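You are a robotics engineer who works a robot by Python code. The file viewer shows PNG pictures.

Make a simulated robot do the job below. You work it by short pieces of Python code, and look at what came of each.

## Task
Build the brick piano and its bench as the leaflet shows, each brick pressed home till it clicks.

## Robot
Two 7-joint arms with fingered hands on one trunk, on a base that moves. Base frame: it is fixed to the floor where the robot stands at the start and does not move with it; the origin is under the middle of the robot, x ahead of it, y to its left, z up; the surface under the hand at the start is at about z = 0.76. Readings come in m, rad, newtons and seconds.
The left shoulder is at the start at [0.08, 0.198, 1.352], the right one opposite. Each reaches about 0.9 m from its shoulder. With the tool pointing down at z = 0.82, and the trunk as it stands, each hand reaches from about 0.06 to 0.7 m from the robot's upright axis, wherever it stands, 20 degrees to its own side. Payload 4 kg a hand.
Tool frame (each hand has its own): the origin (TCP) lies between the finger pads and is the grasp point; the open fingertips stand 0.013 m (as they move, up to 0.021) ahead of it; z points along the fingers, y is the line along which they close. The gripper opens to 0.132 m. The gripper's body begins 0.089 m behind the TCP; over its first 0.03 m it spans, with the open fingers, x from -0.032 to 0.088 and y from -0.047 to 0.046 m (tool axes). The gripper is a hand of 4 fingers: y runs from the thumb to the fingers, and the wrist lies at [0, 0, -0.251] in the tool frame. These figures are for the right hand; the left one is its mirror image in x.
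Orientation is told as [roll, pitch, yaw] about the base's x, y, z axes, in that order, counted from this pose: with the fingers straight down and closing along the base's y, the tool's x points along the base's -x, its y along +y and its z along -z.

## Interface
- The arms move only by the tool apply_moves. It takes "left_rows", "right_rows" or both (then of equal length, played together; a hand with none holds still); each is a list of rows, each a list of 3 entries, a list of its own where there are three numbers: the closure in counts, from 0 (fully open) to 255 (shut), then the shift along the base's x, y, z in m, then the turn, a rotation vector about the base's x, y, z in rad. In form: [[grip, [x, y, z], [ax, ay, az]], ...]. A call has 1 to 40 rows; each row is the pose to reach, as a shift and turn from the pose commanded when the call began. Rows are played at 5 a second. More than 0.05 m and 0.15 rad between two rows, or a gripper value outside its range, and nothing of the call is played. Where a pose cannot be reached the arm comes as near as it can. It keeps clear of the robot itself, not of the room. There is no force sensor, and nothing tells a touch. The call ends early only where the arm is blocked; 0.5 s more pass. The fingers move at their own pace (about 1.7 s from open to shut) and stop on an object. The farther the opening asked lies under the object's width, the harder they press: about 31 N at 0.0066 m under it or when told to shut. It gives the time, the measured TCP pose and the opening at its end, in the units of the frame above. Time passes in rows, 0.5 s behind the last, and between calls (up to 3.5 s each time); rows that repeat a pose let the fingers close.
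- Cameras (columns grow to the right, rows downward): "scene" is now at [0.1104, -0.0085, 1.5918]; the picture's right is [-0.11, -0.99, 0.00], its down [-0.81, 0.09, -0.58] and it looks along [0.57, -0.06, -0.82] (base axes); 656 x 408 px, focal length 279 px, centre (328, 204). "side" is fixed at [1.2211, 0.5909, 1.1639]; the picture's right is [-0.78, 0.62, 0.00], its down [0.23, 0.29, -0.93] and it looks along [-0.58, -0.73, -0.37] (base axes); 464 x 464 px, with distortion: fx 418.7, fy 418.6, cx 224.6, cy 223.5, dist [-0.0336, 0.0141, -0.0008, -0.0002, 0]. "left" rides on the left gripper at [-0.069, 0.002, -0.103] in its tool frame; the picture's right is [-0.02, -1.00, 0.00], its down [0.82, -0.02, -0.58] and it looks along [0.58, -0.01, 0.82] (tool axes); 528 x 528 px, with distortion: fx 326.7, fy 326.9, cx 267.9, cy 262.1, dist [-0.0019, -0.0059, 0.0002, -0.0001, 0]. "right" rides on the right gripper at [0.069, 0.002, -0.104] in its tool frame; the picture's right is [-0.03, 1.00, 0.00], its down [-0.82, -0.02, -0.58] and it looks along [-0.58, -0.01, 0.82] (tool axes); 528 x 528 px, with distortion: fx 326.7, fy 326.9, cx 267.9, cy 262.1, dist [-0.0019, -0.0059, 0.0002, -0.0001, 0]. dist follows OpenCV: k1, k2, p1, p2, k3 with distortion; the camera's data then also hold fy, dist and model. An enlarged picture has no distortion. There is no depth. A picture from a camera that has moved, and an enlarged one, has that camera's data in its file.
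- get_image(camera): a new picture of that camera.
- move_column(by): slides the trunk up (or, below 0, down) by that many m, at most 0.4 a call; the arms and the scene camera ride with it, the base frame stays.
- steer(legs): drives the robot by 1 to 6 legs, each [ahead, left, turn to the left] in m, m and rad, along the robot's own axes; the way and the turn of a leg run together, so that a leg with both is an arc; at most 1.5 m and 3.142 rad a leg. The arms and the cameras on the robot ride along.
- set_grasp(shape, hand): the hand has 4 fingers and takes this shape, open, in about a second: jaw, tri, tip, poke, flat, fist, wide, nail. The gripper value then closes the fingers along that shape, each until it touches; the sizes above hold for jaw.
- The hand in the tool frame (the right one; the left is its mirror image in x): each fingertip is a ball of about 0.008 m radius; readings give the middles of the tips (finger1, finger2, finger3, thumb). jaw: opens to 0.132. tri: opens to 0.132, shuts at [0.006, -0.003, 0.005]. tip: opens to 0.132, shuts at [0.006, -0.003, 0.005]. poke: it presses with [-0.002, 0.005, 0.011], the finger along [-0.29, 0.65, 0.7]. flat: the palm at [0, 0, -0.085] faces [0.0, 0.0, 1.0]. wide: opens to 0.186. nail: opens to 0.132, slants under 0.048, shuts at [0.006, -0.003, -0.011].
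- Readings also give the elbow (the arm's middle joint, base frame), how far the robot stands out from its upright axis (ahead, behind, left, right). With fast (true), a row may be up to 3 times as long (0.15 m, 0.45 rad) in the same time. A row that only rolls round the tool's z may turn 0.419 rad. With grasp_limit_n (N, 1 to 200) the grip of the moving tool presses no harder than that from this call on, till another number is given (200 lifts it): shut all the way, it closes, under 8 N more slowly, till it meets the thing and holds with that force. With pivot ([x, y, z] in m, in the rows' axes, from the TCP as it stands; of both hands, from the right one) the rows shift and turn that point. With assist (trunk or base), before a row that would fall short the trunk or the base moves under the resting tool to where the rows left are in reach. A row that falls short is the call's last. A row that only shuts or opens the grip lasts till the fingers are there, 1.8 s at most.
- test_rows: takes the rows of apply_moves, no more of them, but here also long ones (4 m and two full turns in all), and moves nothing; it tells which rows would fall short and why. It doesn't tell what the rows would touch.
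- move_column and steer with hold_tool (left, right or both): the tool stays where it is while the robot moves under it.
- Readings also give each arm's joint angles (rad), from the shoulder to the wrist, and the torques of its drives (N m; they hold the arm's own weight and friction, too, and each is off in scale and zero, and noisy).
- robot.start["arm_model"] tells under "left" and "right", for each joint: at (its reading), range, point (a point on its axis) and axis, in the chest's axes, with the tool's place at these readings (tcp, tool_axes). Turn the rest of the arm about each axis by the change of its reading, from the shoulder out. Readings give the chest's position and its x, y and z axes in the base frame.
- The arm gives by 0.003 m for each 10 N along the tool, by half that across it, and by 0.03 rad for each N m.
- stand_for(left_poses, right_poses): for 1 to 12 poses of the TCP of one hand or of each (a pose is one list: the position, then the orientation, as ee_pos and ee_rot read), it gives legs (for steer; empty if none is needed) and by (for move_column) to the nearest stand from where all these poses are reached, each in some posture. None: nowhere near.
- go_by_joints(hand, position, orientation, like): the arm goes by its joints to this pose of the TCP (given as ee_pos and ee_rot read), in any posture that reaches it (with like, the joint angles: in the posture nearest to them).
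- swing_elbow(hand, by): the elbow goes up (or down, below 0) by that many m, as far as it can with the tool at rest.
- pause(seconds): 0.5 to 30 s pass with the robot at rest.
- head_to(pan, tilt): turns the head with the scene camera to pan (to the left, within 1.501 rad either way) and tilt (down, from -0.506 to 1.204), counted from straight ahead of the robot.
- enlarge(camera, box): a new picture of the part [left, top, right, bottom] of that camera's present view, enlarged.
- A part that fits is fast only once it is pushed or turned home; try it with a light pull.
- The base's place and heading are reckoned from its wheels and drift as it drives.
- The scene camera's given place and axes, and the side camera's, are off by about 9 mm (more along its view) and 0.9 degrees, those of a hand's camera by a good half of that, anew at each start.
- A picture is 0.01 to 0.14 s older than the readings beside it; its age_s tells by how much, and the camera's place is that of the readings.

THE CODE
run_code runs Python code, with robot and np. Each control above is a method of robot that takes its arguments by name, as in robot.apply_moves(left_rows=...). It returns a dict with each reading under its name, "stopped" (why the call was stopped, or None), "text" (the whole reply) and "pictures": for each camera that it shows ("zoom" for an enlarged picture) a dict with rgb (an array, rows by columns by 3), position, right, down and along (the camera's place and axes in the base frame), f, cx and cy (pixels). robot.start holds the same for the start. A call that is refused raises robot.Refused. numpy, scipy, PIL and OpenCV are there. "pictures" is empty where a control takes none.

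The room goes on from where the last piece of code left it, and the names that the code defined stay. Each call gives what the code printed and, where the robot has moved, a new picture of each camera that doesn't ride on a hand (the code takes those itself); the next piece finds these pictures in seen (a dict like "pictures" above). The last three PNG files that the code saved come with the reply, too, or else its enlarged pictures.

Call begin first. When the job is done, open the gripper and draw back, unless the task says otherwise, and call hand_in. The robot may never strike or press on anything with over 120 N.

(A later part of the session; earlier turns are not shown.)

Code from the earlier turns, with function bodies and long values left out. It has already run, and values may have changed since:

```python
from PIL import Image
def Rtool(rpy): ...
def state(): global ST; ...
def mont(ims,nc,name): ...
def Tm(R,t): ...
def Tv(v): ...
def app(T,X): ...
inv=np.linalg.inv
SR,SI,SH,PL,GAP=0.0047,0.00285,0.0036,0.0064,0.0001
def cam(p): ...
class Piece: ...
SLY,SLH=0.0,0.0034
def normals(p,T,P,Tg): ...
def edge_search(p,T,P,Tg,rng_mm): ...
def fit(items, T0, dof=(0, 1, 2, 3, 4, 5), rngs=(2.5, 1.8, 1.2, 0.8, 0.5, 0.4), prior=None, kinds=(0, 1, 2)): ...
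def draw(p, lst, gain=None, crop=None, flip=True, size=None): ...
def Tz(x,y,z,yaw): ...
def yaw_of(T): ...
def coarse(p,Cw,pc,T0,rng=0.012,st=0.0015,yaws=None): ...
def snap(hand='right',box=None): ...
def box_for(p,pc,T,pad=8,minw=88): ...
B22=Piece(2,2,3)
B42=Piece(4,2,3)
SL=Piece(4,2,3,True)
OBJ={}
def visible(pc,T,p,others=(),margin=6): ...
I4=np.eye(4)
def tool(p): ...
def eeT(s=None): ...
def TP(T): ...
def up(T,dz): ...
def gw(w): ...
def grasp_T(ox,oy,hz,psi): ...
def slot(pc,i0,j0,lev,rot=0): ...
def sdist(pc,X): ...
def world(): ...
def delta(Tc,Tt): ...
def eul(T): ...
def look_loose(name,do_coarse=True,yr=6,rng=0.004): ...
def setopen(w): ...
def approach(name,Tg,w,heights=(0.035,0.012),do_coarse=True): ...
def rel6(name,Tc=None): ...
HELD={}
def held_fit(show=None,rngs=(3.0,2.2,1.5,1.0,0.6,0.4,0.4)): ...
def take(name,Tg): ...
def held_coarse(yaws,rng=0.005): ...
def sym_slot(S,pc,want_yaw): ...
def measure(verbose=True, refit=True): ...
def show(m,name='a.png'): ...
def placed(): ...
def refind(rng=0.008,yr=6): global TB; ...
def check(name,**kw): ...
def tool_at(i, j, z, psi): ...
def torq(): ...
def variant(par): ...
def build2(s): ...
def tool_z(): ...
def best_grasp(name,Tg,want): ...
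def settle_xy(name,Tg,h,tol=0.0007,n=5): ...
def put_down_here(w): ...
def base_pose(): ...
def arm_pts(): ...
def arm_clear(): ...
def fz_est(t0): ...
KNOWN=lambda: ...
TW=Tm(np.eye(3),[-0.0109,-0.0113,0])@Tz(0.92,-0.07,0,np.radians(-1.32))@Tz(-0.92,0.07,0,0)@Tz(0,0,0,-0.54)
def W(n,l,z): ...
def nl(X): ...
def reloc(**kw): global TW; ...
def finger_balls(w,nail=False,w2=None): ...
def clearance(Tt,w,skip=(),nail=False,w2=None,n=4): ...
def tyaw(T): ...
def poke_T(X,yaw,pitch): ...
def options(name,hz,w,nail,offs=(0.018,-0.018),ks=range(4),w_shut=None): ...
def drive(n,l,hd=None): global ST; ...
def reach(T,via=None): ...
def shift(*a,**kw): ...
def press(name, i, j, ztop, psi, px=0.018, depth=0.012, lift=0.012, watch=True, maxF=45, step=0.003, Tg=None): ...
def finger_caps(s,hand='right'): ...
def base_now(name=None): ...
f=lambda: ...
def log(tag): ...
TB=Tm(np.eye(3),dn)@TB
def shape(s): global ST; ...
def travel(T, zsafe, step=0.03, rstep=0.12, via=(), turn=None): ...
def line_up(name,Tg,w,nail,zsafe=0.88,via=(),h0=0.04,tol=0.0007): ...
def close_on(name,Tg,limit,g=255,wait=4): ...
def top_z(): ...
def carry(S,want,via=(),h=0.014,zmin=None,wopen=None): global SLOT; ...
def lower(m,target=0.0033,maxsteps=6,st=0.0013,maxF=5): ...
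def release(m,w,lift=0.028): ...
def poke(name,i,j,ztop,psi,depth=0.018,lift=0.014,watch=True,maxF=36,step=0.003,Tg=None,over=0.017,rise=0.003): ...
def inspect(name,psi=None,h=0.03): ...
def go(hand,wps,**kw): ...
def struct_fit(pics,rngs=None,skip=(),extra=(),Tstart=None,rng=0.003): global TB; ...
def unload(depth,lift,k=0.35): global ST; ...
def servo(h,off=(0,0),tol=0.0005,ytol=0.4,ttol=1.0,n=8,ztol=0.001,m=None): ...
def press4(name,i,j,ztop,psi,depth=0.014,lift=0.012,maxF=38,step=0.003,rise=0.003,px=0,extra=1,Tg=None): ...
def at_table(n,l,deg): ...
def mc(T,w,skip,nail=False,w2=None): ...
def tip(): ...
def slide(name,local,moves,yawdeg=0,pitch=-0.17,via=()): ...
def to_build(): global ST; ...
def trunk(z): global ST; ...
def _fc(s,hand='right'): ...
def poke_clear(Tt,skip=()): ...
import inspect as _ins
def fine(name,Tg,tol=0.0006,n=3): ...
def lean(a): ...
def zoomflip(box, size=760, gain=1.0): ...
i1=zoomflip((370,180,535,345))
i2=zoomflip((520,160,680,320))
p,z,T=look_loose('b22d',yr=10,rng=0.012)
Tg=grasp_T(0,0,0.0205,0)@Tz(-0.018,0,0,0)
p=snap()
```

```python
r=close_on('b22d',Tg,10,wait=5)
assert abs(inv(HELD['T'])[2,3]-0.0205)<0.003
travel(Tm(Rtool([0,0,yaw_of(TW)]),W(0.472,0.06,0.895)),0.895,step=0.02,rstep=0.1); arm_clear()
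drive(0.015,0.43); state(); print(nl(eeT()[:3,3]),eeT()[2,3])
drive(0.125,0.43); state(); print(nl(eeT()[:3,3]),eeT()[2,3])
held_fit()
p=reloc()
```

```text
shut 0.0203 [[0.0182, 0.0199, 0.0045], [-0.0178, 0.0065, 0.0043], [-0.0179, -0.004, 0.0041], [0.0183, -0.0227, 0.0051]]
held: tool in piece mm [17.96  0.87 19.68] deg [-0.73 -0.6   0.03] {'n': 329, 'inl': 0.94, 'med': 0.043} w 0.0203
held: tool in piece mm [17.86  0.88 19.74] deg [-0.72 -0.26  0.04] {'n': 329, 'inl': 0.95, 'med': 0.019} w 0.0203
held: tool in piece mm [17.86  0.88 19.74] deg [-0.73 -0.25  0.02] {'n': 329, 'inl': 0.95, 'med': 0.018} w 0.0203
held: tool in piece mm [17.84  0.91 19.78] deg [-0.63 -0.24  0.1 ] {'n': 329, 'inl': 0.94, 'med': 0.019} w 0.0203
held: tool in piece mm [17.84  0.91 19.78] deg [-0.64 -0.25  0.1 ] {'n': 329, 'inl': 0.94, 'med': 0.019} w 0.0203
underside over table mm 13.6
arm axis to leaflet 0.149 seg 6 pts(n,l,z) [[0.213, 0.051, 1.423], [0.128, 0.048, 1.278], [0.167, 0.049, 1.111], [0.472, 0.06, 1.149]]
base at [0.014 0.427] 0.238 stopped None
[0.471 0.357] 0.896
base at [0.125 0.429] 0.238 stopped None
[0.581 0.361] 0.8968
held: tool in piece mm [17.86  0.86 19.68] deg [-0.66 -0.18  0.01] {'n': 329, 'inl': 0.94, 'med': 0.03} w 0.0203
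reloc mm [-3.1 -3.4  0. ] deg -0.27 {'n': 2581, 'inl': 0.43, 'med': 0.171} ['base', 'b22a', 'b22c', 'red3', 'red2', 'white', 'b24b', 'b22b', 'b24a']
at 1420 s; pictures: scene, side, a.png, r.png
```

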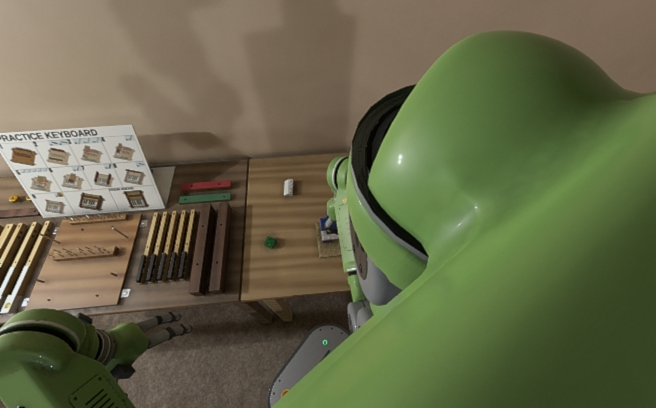

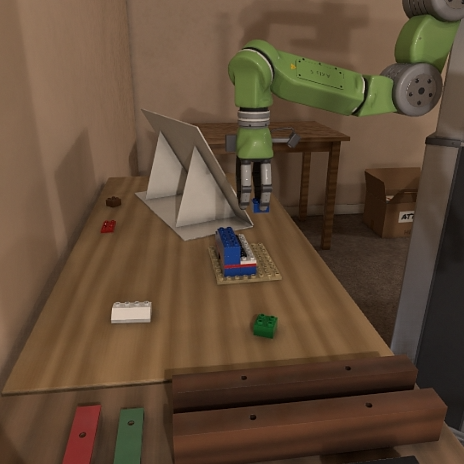

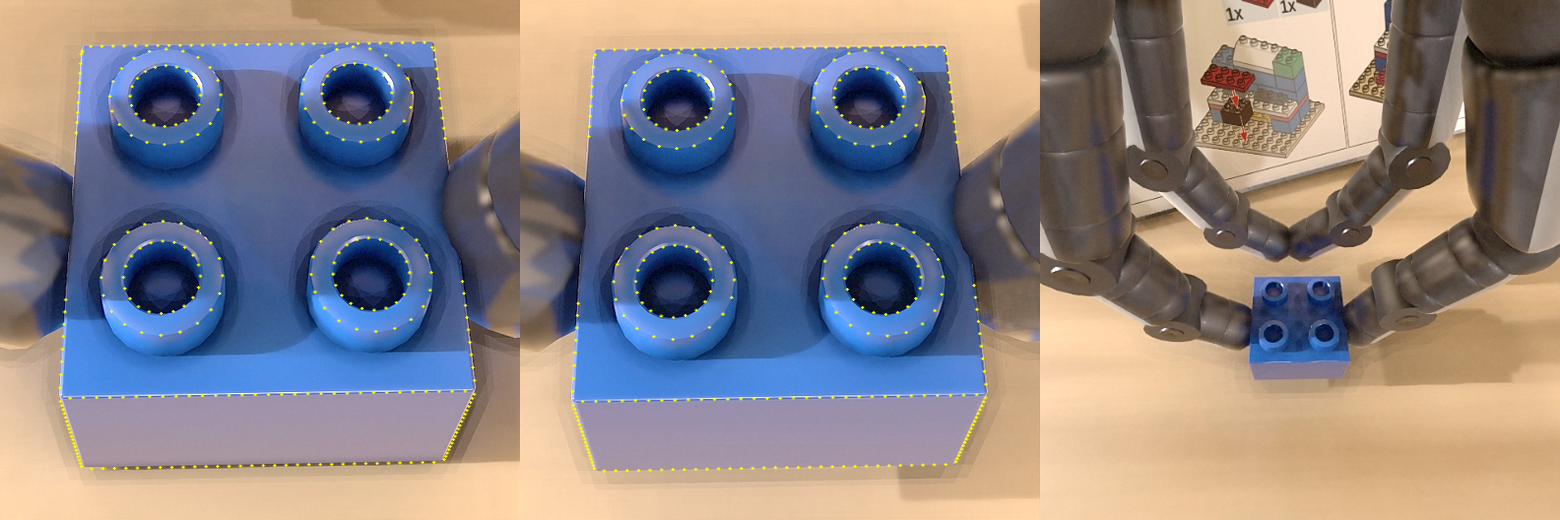

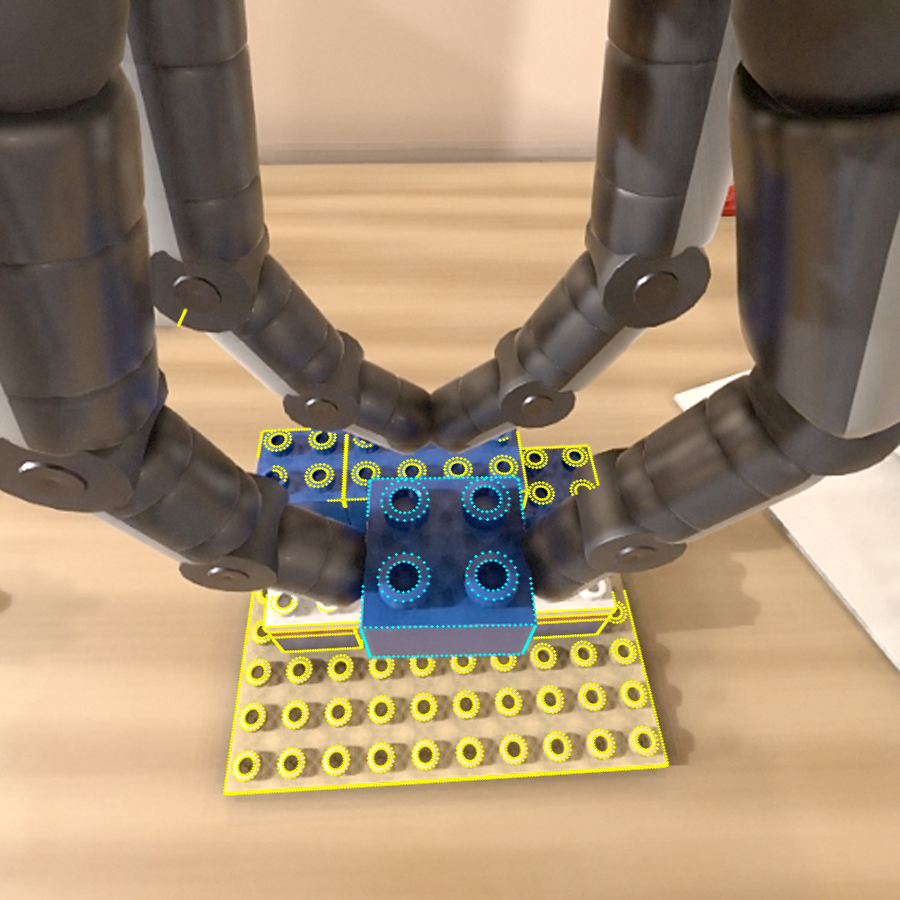

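```python
S=slot(B22,7,5,7)
Tt=TB@sym_slot(S,B22,yaw_of(TW)-np.pi/2)@Tz(0,0,0.0033,0)@inv(HELD['T'])
print(tyaw(Tt),[c for c in clearance(Tt,0.042,skip=['b22d'],n=30) if c[0] in('leaf','k3','b24a','white')],reach(up(Tt,0.03)))
m=carry(S,-88,wopen=0.042,h=0.027); arm_clear()
```

```text
-88.2 [('k3', 10.2), ('b24a', 12.4), ('white', 16.5), ('leaf', 48.1)] every row is in reach
place yaw -88.2
held: tool in piece mm [17.84  0.55 19.83] deg [-0.26 -0.27  0.02] {'n': 328, 'inl': 0.98, 'med': 0.023} w 0.0201
refind [ 0.6892 -0.0037  0.7592] -2.1113
off i,j,z mm [ 2.95 -2.55 34.78] deg [-0.57 -0.04  0.23] fit 0.84 0.98 base [ 0.6893 -0.0044  0.7603] -2.1118 tcp-in-piece [17.8  0.5 19.8]
clearance held [('b24a', 9.0), ('b24b', 10.0), ('k3', 10.7), ('white', 17.1)] open [('k3', 10.9), ('b24a', 12.6), ('b24b', 14.6), ('white', 17.2)]
off i,j,z mm [ 0.6   0.63 27.3 ] deg [ 0.17 -0.2  -0.17] fit 0.83 0.97 base [ 0.6898 -0.0031  0.7596] -2.1136 tcp-in-piece [17.8  0.6 19.8]
arm axis to leaflet 0.11 seg 6 pts(n,l,z) [[0.324, 0.354, 1.423], [0.288, 0.36, 1.259], [0.332, 0.353, 1.093], [0.635, 0.303, 1.109]]
at 1428 s; pictures: scene, side, a.png
```

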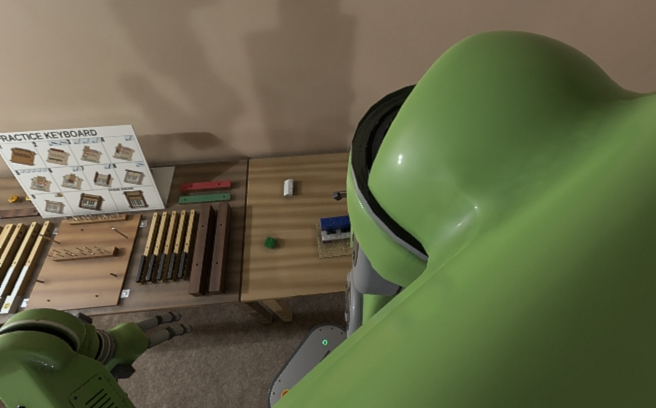

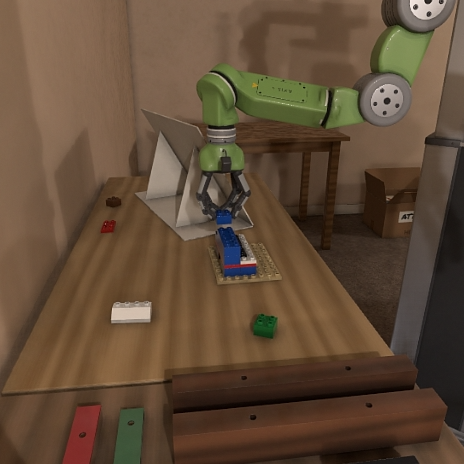

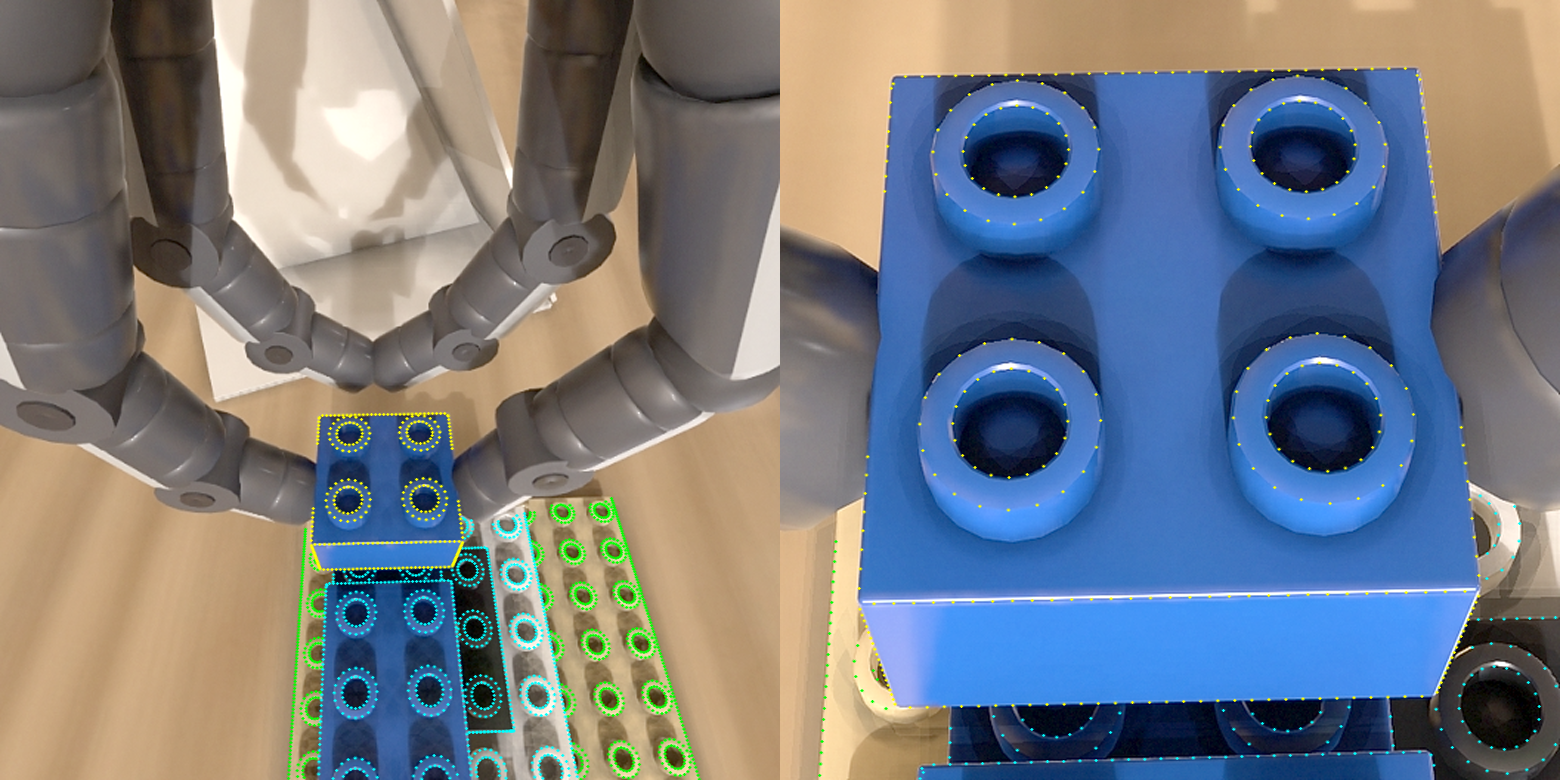

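```python
m=servo(0.023,off=(0.002,0),m=m,tol=0.0008,ytol=0.5,ttol=1.0)
m=servo(0.0064,off=(0.0018,0),m=m,tol=0.0008,ytol=0.5,ttol=1.0)
m=servo(0.0058,off=(0.0003,0),m=m,tol=0.0004,ytol=0.4,ttol=1.0)
m=lower(m,maxF=10,target=0.0034)
show(m)
```

```text
off i,j,z mm [ 0.11  0.24 22.69] deg [ 0.21 -0.15 -0.22] fit 0.83 0.98 base [ 0.6889 -0.0034  0.7609] -2.1111 tcp-in-piece [17.8  0.5 19.8]
off i,j,z mm [ 1.88 -0.08 23.25] deg [ 0.21 -0.17 -0.25] fit 0.84 0.98 base [ 0.6888 -0.0031  0.7593] -2.1121 tcp-in-piece [17.8  0.5 19.8]
off i,j,z mm [ 1.92 -0.09  6.08] deg [ 0.12 -0.25  0.29] fit 0.84 0.98 base [ 0.6894 -0.0038  0.7599] -2.1124 tcp-in-piece [17.8  0.5 19.8]
off i,j,z mm [0.67 0.03 5.48] deg [ 0.14 -0.29 -0.18] fit 0.87 0.98 base [ 0.6887 -0.0035  0.7602] -2.1117 tcp-in-piece [17.8  0.5 19.9]
off i,j,z mm [-0.18  0.06  4.93] deg [ 0.09 -0.2  -0.02] fit 0.85 0.98 base [ 0.6886 -0.0036  0.7605] -2.1109 tcp-in-piece [17.7  0.4 19.8]
   cmd 1.3 F [ 0.  -0.2  0.1]
off i,j,z mm [ 0.48 -0.2   4.21] deg [ 0.09 -0.23 -0.2 ] fit 0.85 0.98 base [ 0.6889 -0.0029  0.7595] -2.1119 tcp-in-piece [17.8  0.5 19.8]
   cmd 2.6 F [-0.6 -0.7 -0.3]
off i,j,z mm [0.12 0.06 3.32] deg [-0.03 -0.62  0.01] fit 0.85 0.98 base [ 0.6896 -0.0038  0.7606] -2.1158 tcp-in-piece [17.8  0.4 19.5]
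   cmd 3.9 F [-0.4 -3.3 -1. ]
at 1434 s; pictures: scene, side, a.png
```

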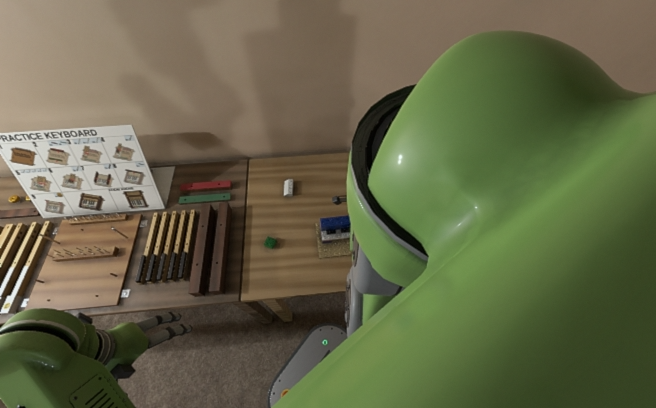

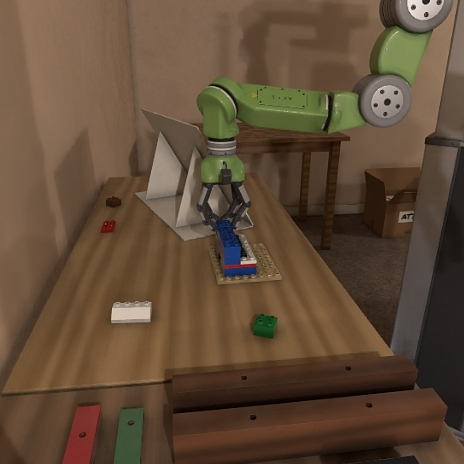

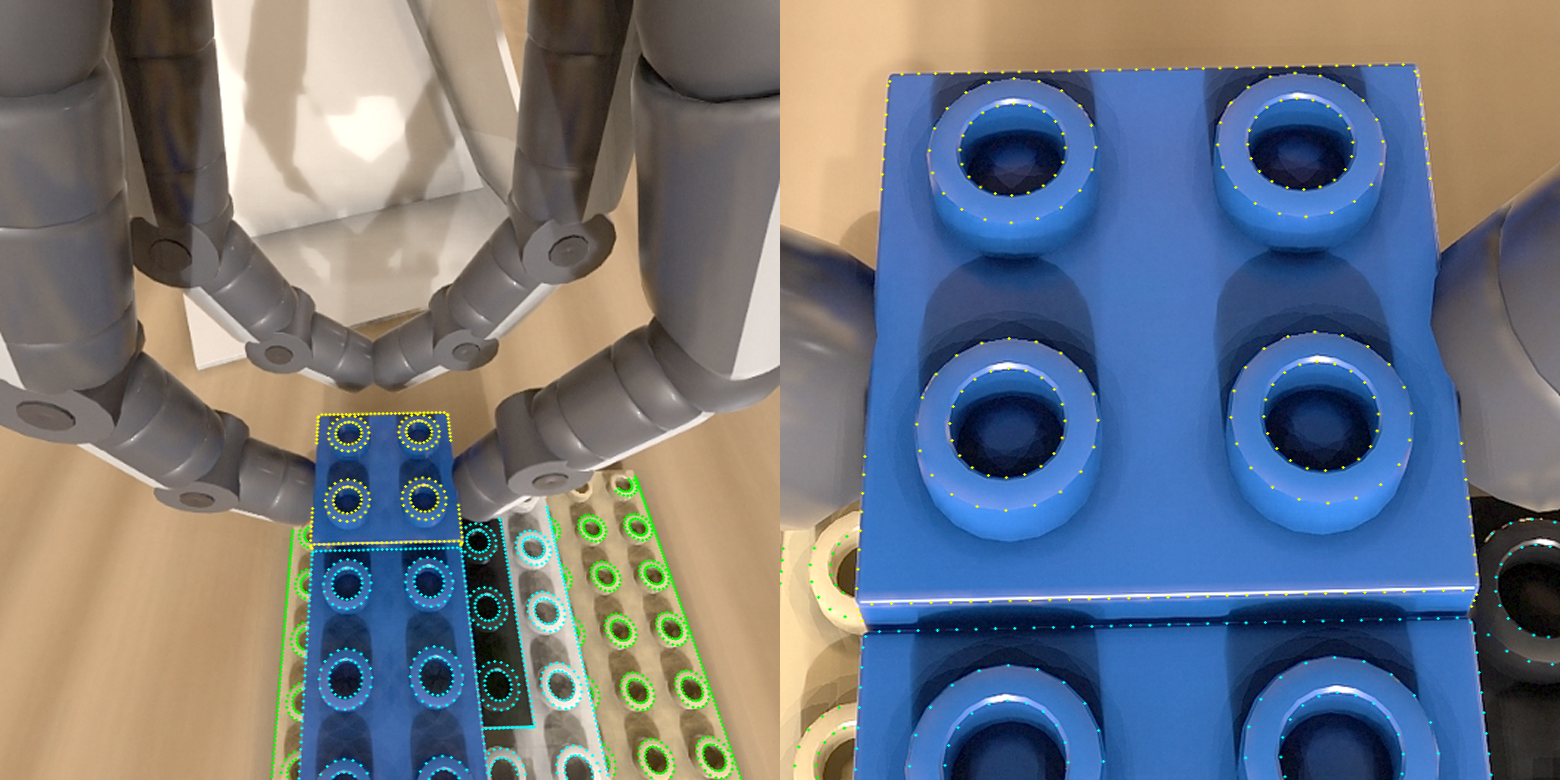

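```python
r=release(m,0.042)
press4('b22d',7.5,5.5,PL*11,-np.pi/2,depth=0.018,maxF=30,px=0.018,Tg=Tz(0,0,0.002,0))
m=inspect('b22d')
```

```text
refind [ 0.6896 -0.0038  0.7592] -2.1246
b22d off i,j,z mm [-0.03 -0.05  3.5 ] deg [-0.29 -0.45 -0.12] fit 0.84 0.97 base [ 0.6894 -0.0036  0.7597] -2.1138
   on-grid fit: z 3.46 deg [-0.16 -0.51  0.  ] corner gaps [3.37 3.28 3.65 3.56] 0.97
press clearance [('b24a', 13.2), ('b24b', 19.5), ('k3', 29.5), ('white', 35.3)]
press at 7.5 5.5 left [ 0.3  0.4 -7.6] 0.85
   depth 0 F [-1.9  3.9 11. ] tcp over top 21.4
   on-grid fit: z 3.43 deg [ 0.14 -1.32  0.  ] corner gaps [3.03 3.1  3.75 3.83] 0.89
   depth 3 F [-1.1  2.9 14.4] tcp over top 20.3
   on-grid fit: z 2.58 deg [-1.9  -1.48  0.01] corner gaps [2.69 1.65 3.51 2.47] 0.89
   depth 6 F [-0.5  0.  13. ] tcp over top 18.8
   on-grid fit: z 1.18 deg [-2.46 -1.34 -0.  ] corner gaps [1.49 0.14 2.22 0.87] 0.9
   depth 9 F [-1.9  1.6 16.8] tcp over top 17.3
   on-grid fit: z 0.48 deg [-0.44 -0.73 -0.  ] corner gaps [0.41 0.16 0.8  0.56] 0.86
   depth 12 F [-3.8  4.6 28.7] tcp over top 16.9
   on-grid fit: z 0.3 deg [-0.16 -0.36 -0.  ] corner gaps [0.25 0.16 0.45 0.36] 0.89
   depth 15 F [-4.2  3.8 31.5] tcp over top 16.1
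   on-grid fit: z 0.23 deg [-0.12 -0.26 -0.  ] corner gaps [0.19 0.13 0.34 0.27] 0.88
refind [ 0.6903 -0.0027  0.7592] -2.118
baseplate n,l [0.598 0.367] 1.4
b22d off i,j,z mm [-0.08 -0.04  0.13] deg [-0.25  0.03 -0.01] fit 0.83 0.97 base [ 0.6895 -0.0018  0.7593] -2.1139
   on-grid fit: z 0.04 deg [-0.16 -0.09  0.  ] corner gaps [ 0.06 -0.03  0.11  0.02] 0.97
at 1455 s; pictures: scene, side, a.png
```

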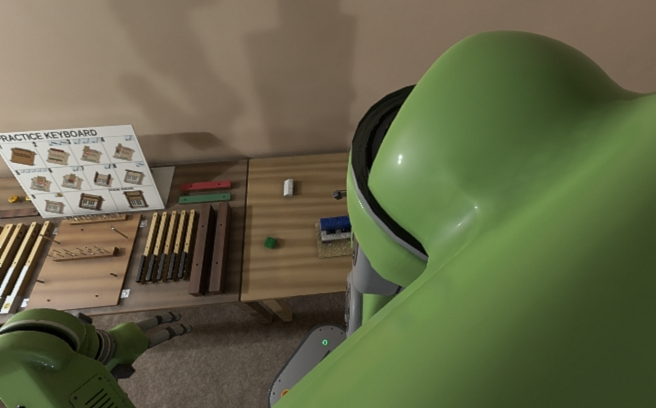

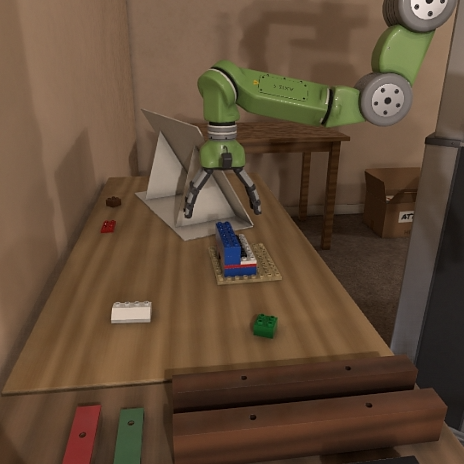

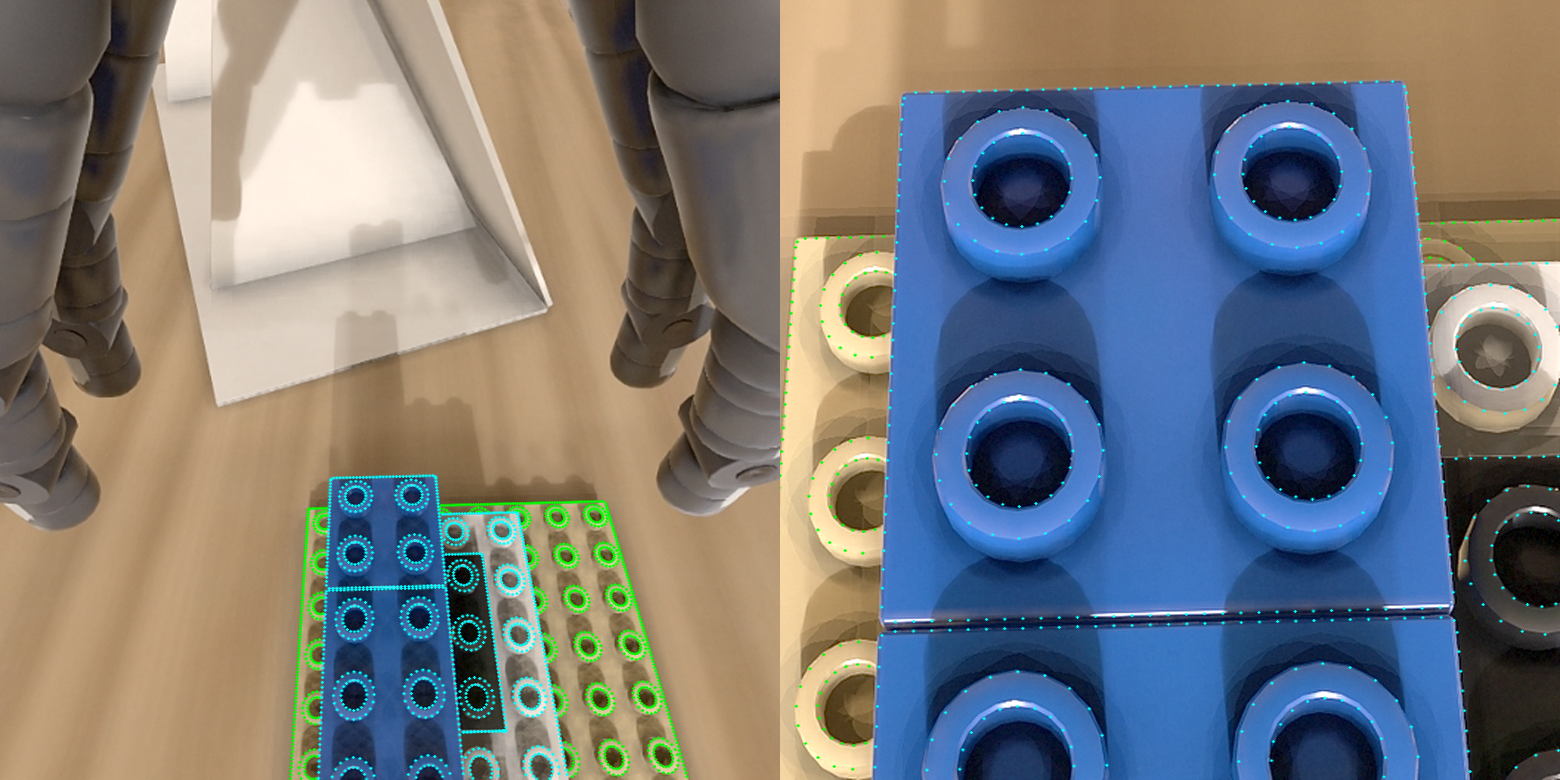

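```python
pc,T=OBJ['slope']; print(nl(T[:3,3]),np.degrees(yaw_of(T)-yaw_of(TW)),pc.a,pc.b,pc.h,SLY,SLH)
S=slot(SL,3,5,10)
for k in (1,3):
    Tg=grasp_T(0,0.003,0.0185,k*np.pi/2)@Tz(-0.018,0,0,0)
    Tp=TB@S@Tz(0,0,0.0033,0)@Tg
    print(k,'pick yaw',tyaw(T@Tg),clearance(T@Tg,0.074,skip=['slope'],n=3),reach(up(T@Tg,0.0)),'| place yaw',tyaw(Tp),clearance(Tp,0.064,skip=['slope'],w2=0,n=2))
print(app(S,[0,0.008,0]), app(slot(B42,3,5,7),[0,0,0]))
```

```text
[0.812 0.535] 176.23004173090587 0.03175 0.01575 0.019200000000000002 0.0 0.0034
1 pick yaw -93.8 [('table', 3.3), ('wall', 88.1), ('base', 101.0)] right hand would fall short: row 6 (row 6: joint 7 at its end (1 is at the shoulder); short by 0.032 m and 0.017 rad; another posture of the arm reaches the last pose; with assist the robot looks for a place from which the rows ar | place yaw 1.6 [('b22b', 2.1), ('b22d', 2.1)]
3 pick yaw 86.2 [('table', 3.3), ('wall', 85.8), ('base', 123.3)] right hand would fall short: row 21 (row 21: the arm is stretched; short by 0.011 m and 0.105 rad; the last pose is in reach with the trunk moved by -0.15 m; with assist the robot looks for a place from which the rows are in reach | place yaw -178.4 [('b22b', 2.1), ('b22d', 2.1)]
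[0.     0.04   0.0704] [0.     0.032  0.0512]
at 1455 s; pictures: scene, side
```

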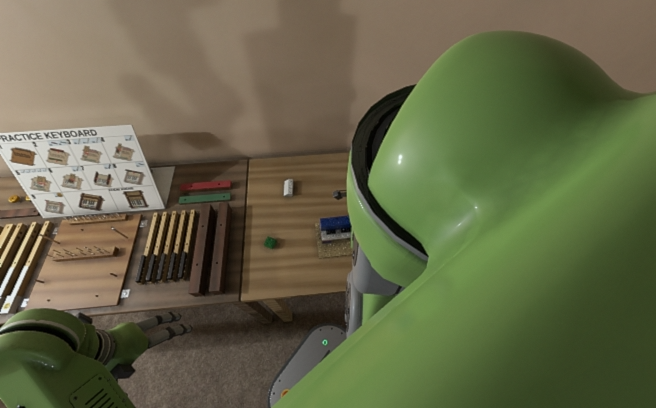

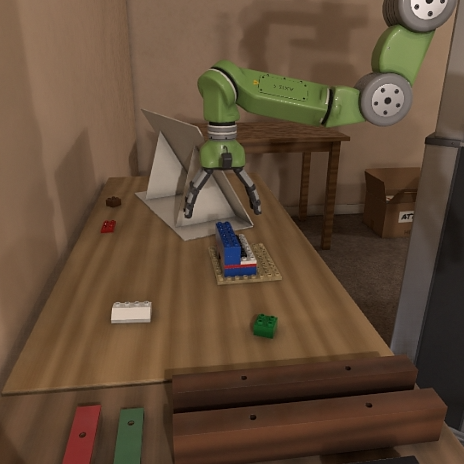

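```python
Tg=grasp_T(0,0.003,0.020,3*np.pi/2)@Tz(-0.018,0,0,0); Tt=OBJ['slope'][1]@Tg
travel(Tm(Rtool([0,0,yaw_of(TW)]),W(0.68,0.44,0.90)),0.90,step=0.025,rstep=0.12)
travel(Tm(Tt[:3,:3],W(0.74,0.52,0.86)),0,step=0.025,rstep=0.12)
trunk(1.30); setopen(0.074)
print(reach(Tt,via=up(Tt,0.05)))
travel(up(Tt,0.05),0,step=0.02)
p,z,T=look_loose('slope',yr=8,rng=0.01)
mont([draw(p,[(SL,inv(cam(p))@T,(255,0,0))],size=780),draw(z,[(SL,inv(cam(p))@T,(255,0,0))],size=780)],2,'r.png')
```

```text
chest 1.339 None
every row is in reach
slope [0.9643 0.0248 0.7591] 2.5077 {'n': 526, 'inl': 0.72, 'med': 0.064}
at 1474 s; pictures: scene, side, r.png
```

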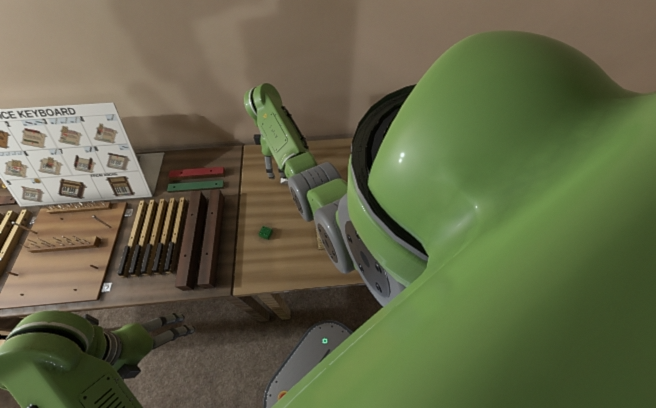

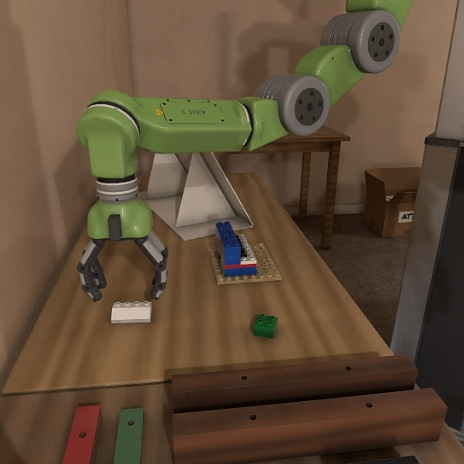

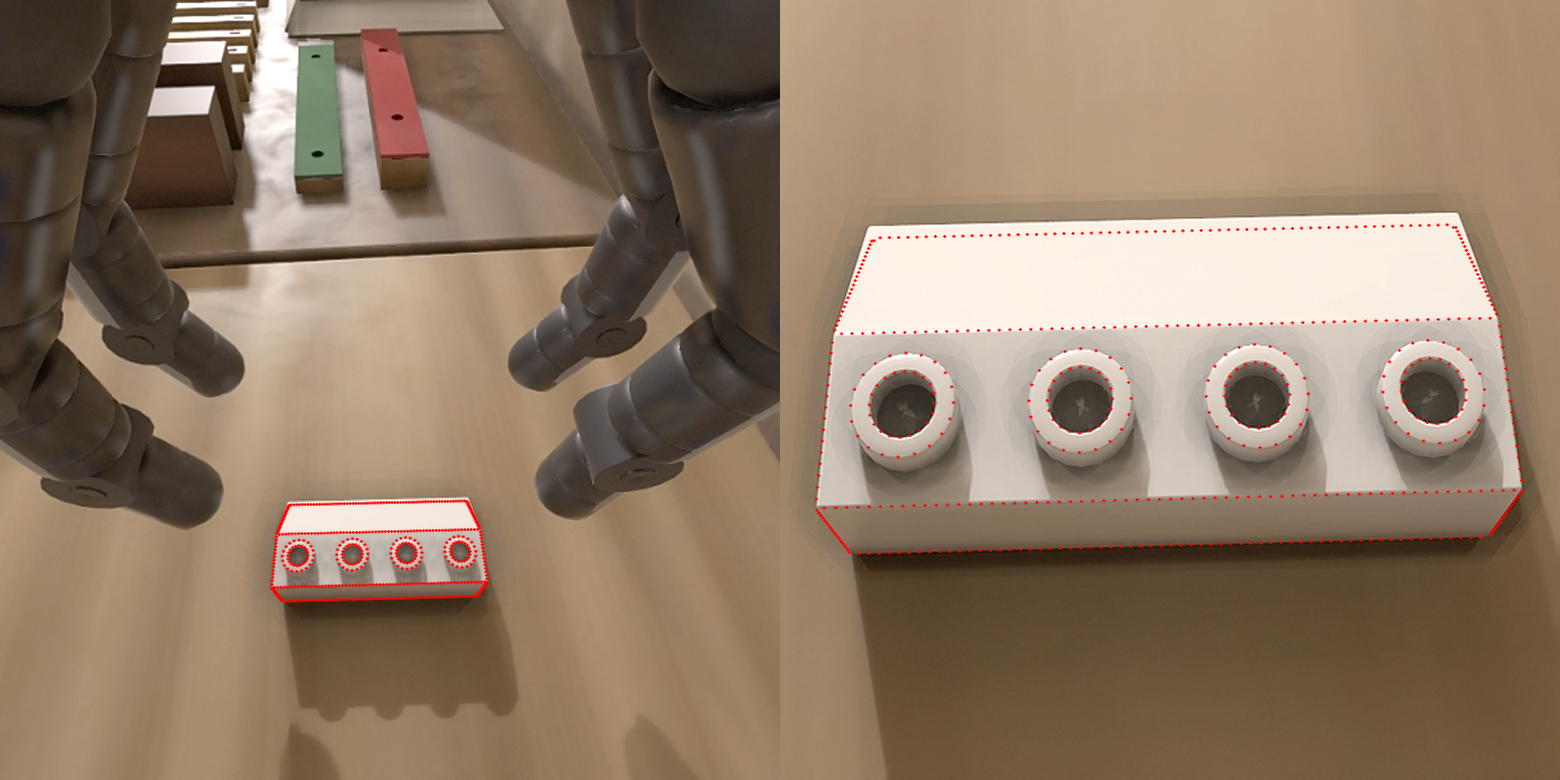

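```python
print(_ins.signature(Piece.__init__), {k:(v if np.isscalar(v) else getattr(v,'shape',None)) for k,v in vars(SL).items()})
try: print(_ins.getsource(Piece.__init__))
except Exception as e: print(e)
```

```text
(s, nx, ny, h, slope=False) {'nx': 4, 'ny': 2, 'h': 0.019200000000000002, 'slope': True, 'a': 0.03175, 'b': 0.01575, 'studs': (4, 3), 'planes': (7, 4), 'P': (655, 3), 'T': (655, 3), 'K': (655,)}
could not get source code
at 1474 s; pictures: none, as the robot has not moved
```

```python
res=[]
for lip in (0.0045,0.005,0.0055,0.006,0.0064,0.007):
    SLH=lip; q_=Piece(4,2,SL.h,slope=True)
    T_,q=fit([(z,inv(cam(p)),q_,I4,[])],T,rngs=(1.0,0.6,0.4,0.4),prior=[0,0,0,.05,.05,.05]); res.append((q['inl'],-q['med'],lip)); print(lip,q,T_[:3,3].round(4),eul(T_))
SLH=max(res)[2]; SL=Piece(4,2,SL.h,slope=True); OBJ['slope'][0]=SL
p,z,T=look_loose('slope',False)
Image.fromarray(draw(z,[(SL,inv(cam(p))@T,(255,0,0))],size=780)).save('r.png')
```

```text
0.0045 {'n': 613, 'inl': 0.46, 'med': 0.068} [0.9643 0.0245 0.7602] [ -0.21   0.81 143.54]
0.005 {'n': 615, 'inl': 0.47, 'med': 0.067} [0.9643 0.0245 0.7601] [ -0.17   0.61 143.58]
0.0055 {'n': 615, 'inl': 0.47, 'med': 0.066} [0.9643 0.0245 0.7601] [ -0.14   0.65 143.57]
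0.006 {'n': 617, 'inl': 0.46, 'med': 0.064} [0.9643 0.0245 0.7601] [ -0.15   0.67 143.56]
0.0064 {'n': 617, 'inl': 0.46, 'med': 0.069} [0.9643 0.0246 0.7599] [ -0.16   0.53 143.59]
0.007 {'n': 621, 'inl': 0.46, 'med': 0.067} [0.9644 0.0246 0.7597] [ -0.15   0.55 143.58]
slope [0.9648 0.0244 0.7591] 2.5077 {'n': 615, 'inl': 0.43, 'med': 0.07}
at 1474 s; pictures: r.png
```

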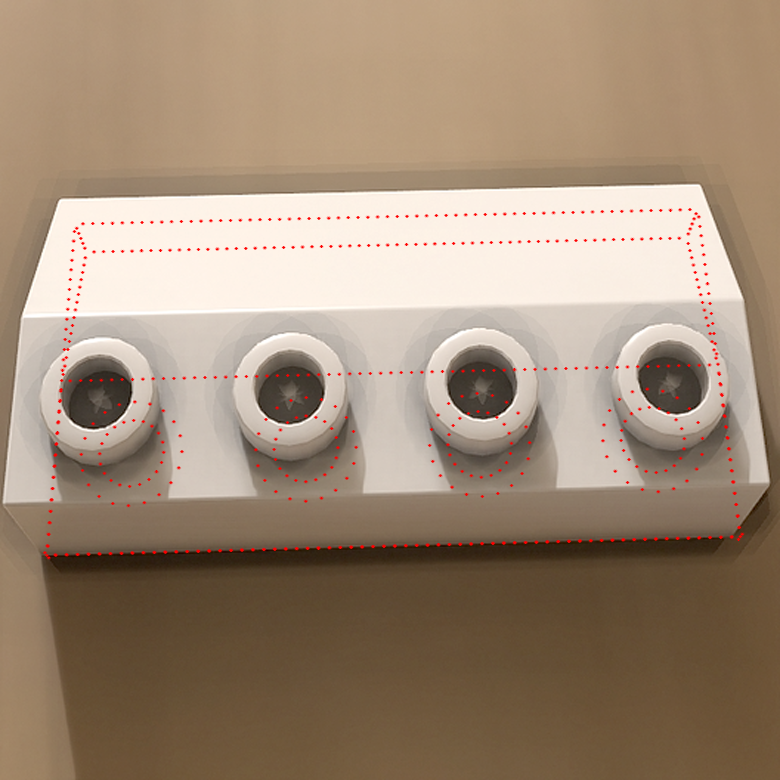

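```python
res=[]
for lip in (0.0045,0.005,0.0055,0.006,0.0064,0.007):
    SLH=lip; q_=Piece(4,2,3,slope=True); assert abs(q_.h-0.0192)<1e-6
    T_,q=fit([(z,inv(cam(p)),q_,I4,[])],T,rngs=(1.5,1.0,0.6,0.4,0.4),prior=[0,0,0,.05,.05,.05]); res.append((q['inl'],-q['med'],lip)); print(lip,q,T_[:3,3].round(4),eul(T_))
SLH=max(res)[2]; SL=Piece(4,2,3,slope=True); OBJ['slope'][0]=SL
p,z,T=look_loose('slope',False)
Image.fromarray(draw(z,[(SL,inv(cam(p))@T,(255,0,0))],size=780)).save('r.png')
```

```text
0.0045 {'n': 518, 'inl': 0.72, 'med': 0.039} [0.9643 0.0249 0.7586] [  0.06  -0.08 143.72]
0.005 {'n': 518, 'inl': 0.72, 'med': 0.045} [0.9643 0.0249 0.7587] [  0.01  -0.07 143.71]
0.0055 {'n': 514, 'inl': 0.76, 'med': 0.054} [0.9643 0.0249 0.7588] [ -0.08  -0.06 143.71]
0.006 {'n': 514, 'inl': 0.75, 'med': 0.064} [0.9644 0.0249 0.7589] [ -0.27  -0.06 143.71]
0.0064 {'n': 516, 'inl': 0.9, 'med': 0.049} [0.9644 0.0249 0.7588] [ -0.23  -0.06 143.71]
0.007 {'n': 514, 'inl': 0.9, 'med': 0.034} [0.9643 0.0249 0.7586] [  0.04  -0.06 143.71]
slope [0.9643 0.0248 0.7589] 2.5078 {'n': 520, 'inl': 0.9, 'med': 0.044}
at 1474 s; pictures: r.png
```

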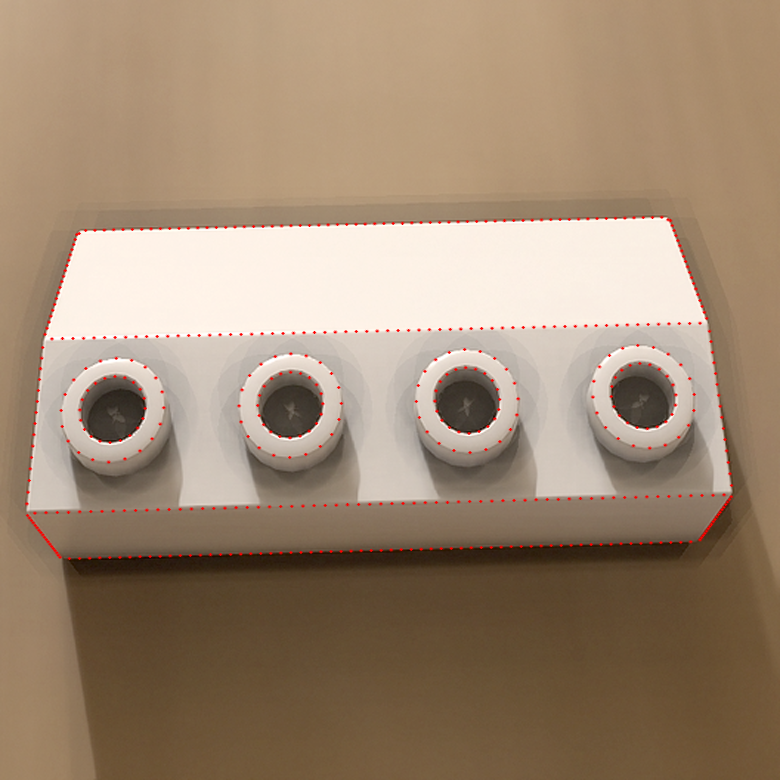

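```python
Tg=grasp_T(0,0.0025,0.020,3*np.pi/2)@Tz(-0.018,0,0,0)
r=line_up('slope',Tg,0.074,False,zsafe=0.82)
fine('slope',Tg,tol=0.0009)
r=close_on('slope',Tg,10,wait=6)
```

```text
slope [0.9622 0.0262 0.759 ] 2.5059 {'n': 520, 'inl': 0.93, 'med': 0.039}
slope [0.9633 0.0243 0.759 ] 2.5069 {'n': 520, 'inl': 0.92, 'med': 0.035}
arm axis to leaflet 0.278 seg 3 pts(n,l,z) [[0.325, 0.355, 1.339], [0.406, 0.387, 1.195], [0.534, 0.438, 1.092], [0.816, 0.552, 1.049]]
clearance [('table', 4.6), ('wall', 85.0), ('base', 126.0), ('green', 134.1)]
slope [0.9632 0.0249 0.7593] 2.5082 {'n': 520, 'inl': 0.57, 'med': 0.127}
slope [0.9639 0.0245 0.7594] 2.5071 {'n': 520, 'inl': 0.91, 'med': 0.037}
slope [0.9641 0.0256 0.7596] 2.509 {'n': 520, 'inl': 0.9, 'med': 0.048}
left [ 0.2  0.  -0.3] [-5.  3.  2.]
slope [0.9647 0.0249 0.7599] 2.5069 {'n': 520, 'inl': 0.6, 'med': 0.127}
at grasp [ 0.1  0.1 -0.5]
slope [0.9647 0.0249 0.7602] 2.5068 {'n': 520, 'inl': 0.73, 'med': 0.09}
  fine [ 0.07  0.14 -0.19] [-0.38  0.13  0.15]
shut 0.0384 [[0.018, 0.0371, 0.0053], [-0.0177, 0.0052, 0.0036], [-0.018, -0.0057, 0.004], [0.0183, -0.0371, 0.0048]]
held: tool in piece mm [ -0.91 -15.56  19.14] deg [ -0.33  -0.34 -90.12] {'n': 487, 'inl': 0.9, 'med': 0.036} w 0.0384
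held: tool in piece mm [ -0.92 -15.55  19.16] deg [ -0.31  -0.4  -90.13] {'n': 487, 'inl': 0.9, 'med': 0.039} w 0.0384
held: tool in piece mm [ -0.94 -15.55  19.16] deg [ -0.33  -0.4  -90.17] {'n': 487, 'inl': 0.88, 'med': 0.038} w 0.0384
held: tool in piece mm [ -0.93 -15.51  19.22] deg [ -0.38  -0.46 -90.15] {'n': 487, 'inl': 0.88, 'med': 0.04} w 0.0384
held: tool in piece mm [ -0.93 -15.51  19.23] deg [ -0.39  -0.46 -90.15] {'n': 487, 'inl': 0.87, 'med': 0.041} w 0.0384
underside over table mm 13.0
at 1492 s; pictures: scene, side, a.png
```

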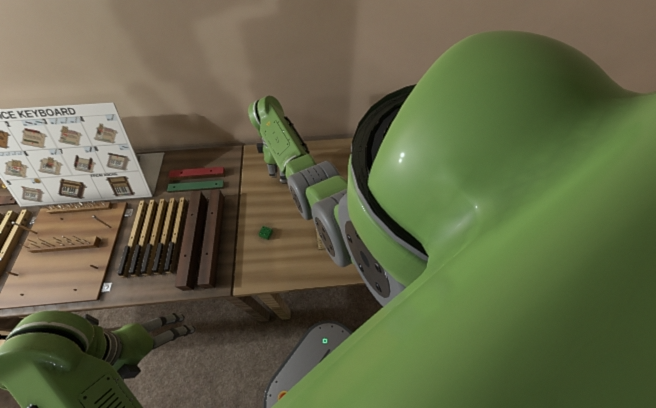

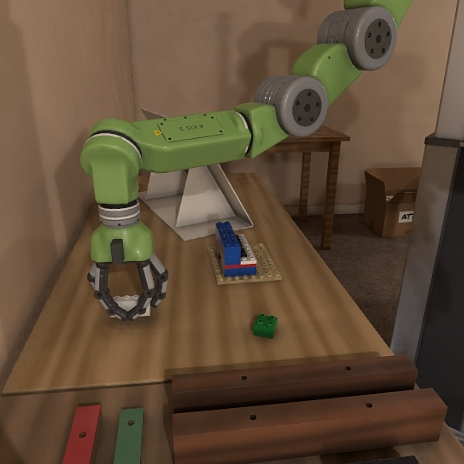

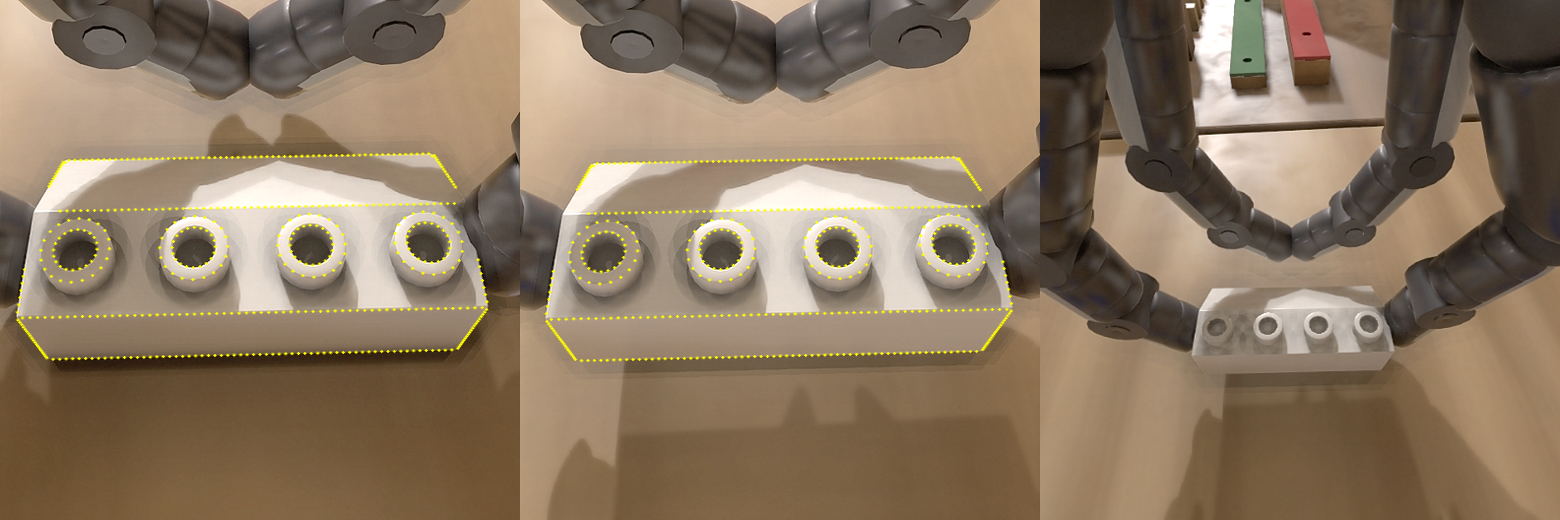

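```python
shift([0,0,0.03],step=0.01)
travel(Tm(eeT()[:3,:3],W(0.73,0.47,0.89)),0,step=0.02)
trunk(1.46); held_fit()
S=slot(SL,3,5,10)
Tt=TB@S@Tz(0,0,0.0033,0)@inv(HELD['T']); print(tyaw(Tt),reach(up(Tt,0.03)),reach(Tt,via=up(Tt,0.03)),clearance(Tt,0.074,skip=['slope']),[c for c in clearance(Tt,0.074,skip=['slope'],n=30) if c[0]=='leaf'])
```

```text
chest 1.4203 None
held: tool in piece mm [ -0.92 -15.56  19.21] deg [ -0.34  -0.45 -90.13] {'n': 487, 'inl': 0.93, 'med': 0.039} w 0.0384
-178.5 every row is in reach every row is in reach [('b22d', 2.4), ('b22b', 3.5), ('b24a', 12.6), ('b24b', 21.6)] [('leaf', 119.1)]
at 1500 s; pictures: scene, side, 4175_zoom.png
```

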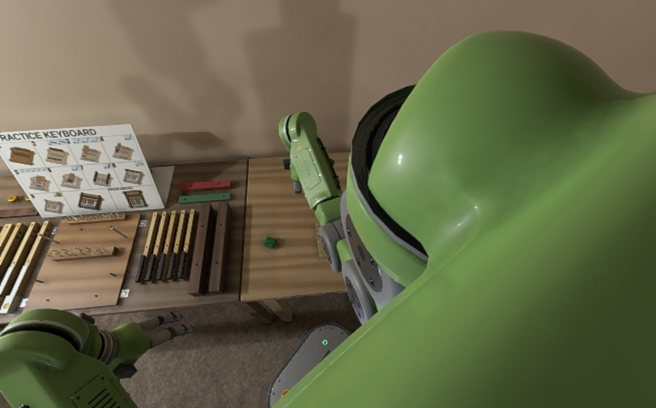

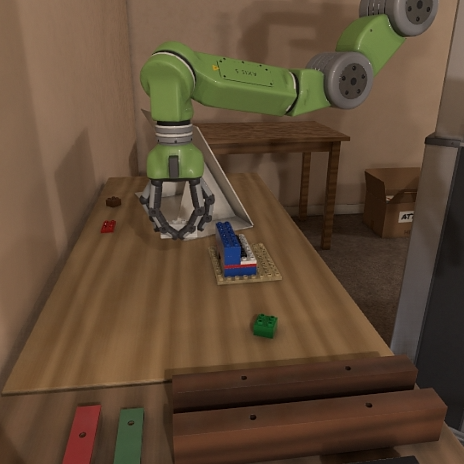

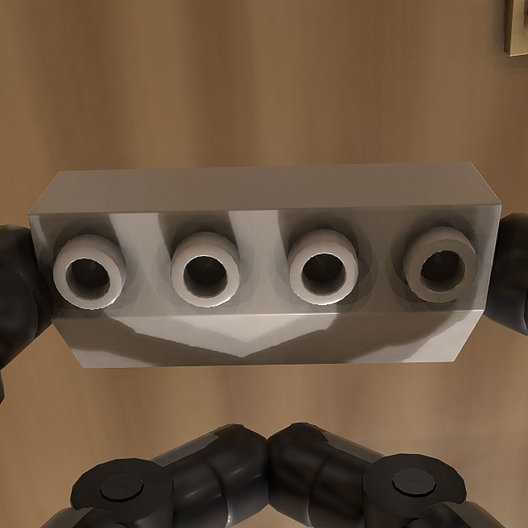

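```python
m=carry(S,181.5,wopen=0.074,h=0.016); arm_clear()
```

```text
place yaw -178.5
Traceback (most recent call last):
  File "code158", line 2, in <module>
    m=carry(S,181.5,wopen=0.074,h=0.016); arm_clear()
  File "code64", line 10, in go
    s=_go2(hand,wps[:n],**kw); wps=wps[n:]
  File "code54", line 3, in go
    s=_go(hand,wps,**kw)
  File "code12", line 13, in go
    raise RuntimeError(t)
RuntimeError: right hand would fall short: row 18, 19, 20, 21, 22, 23, 24, 25, 26, 27 (row 18: joint 7 at its end (1 is at the shoulder); short by 0.004 m and 0.105 rad; another posture of the arm reaches the last pose; with assist the robot looks for a place from which the rows are in reach)
right fingertips at the last pose, as now bent (base frame): [[0.7, -0.051, 0.874], [0.686, -0.005, 0.875], [0.692, 0.004, 0.875], [0.739, 0.012, 0.874]]
at 1506 s; pictures: scene, side
```

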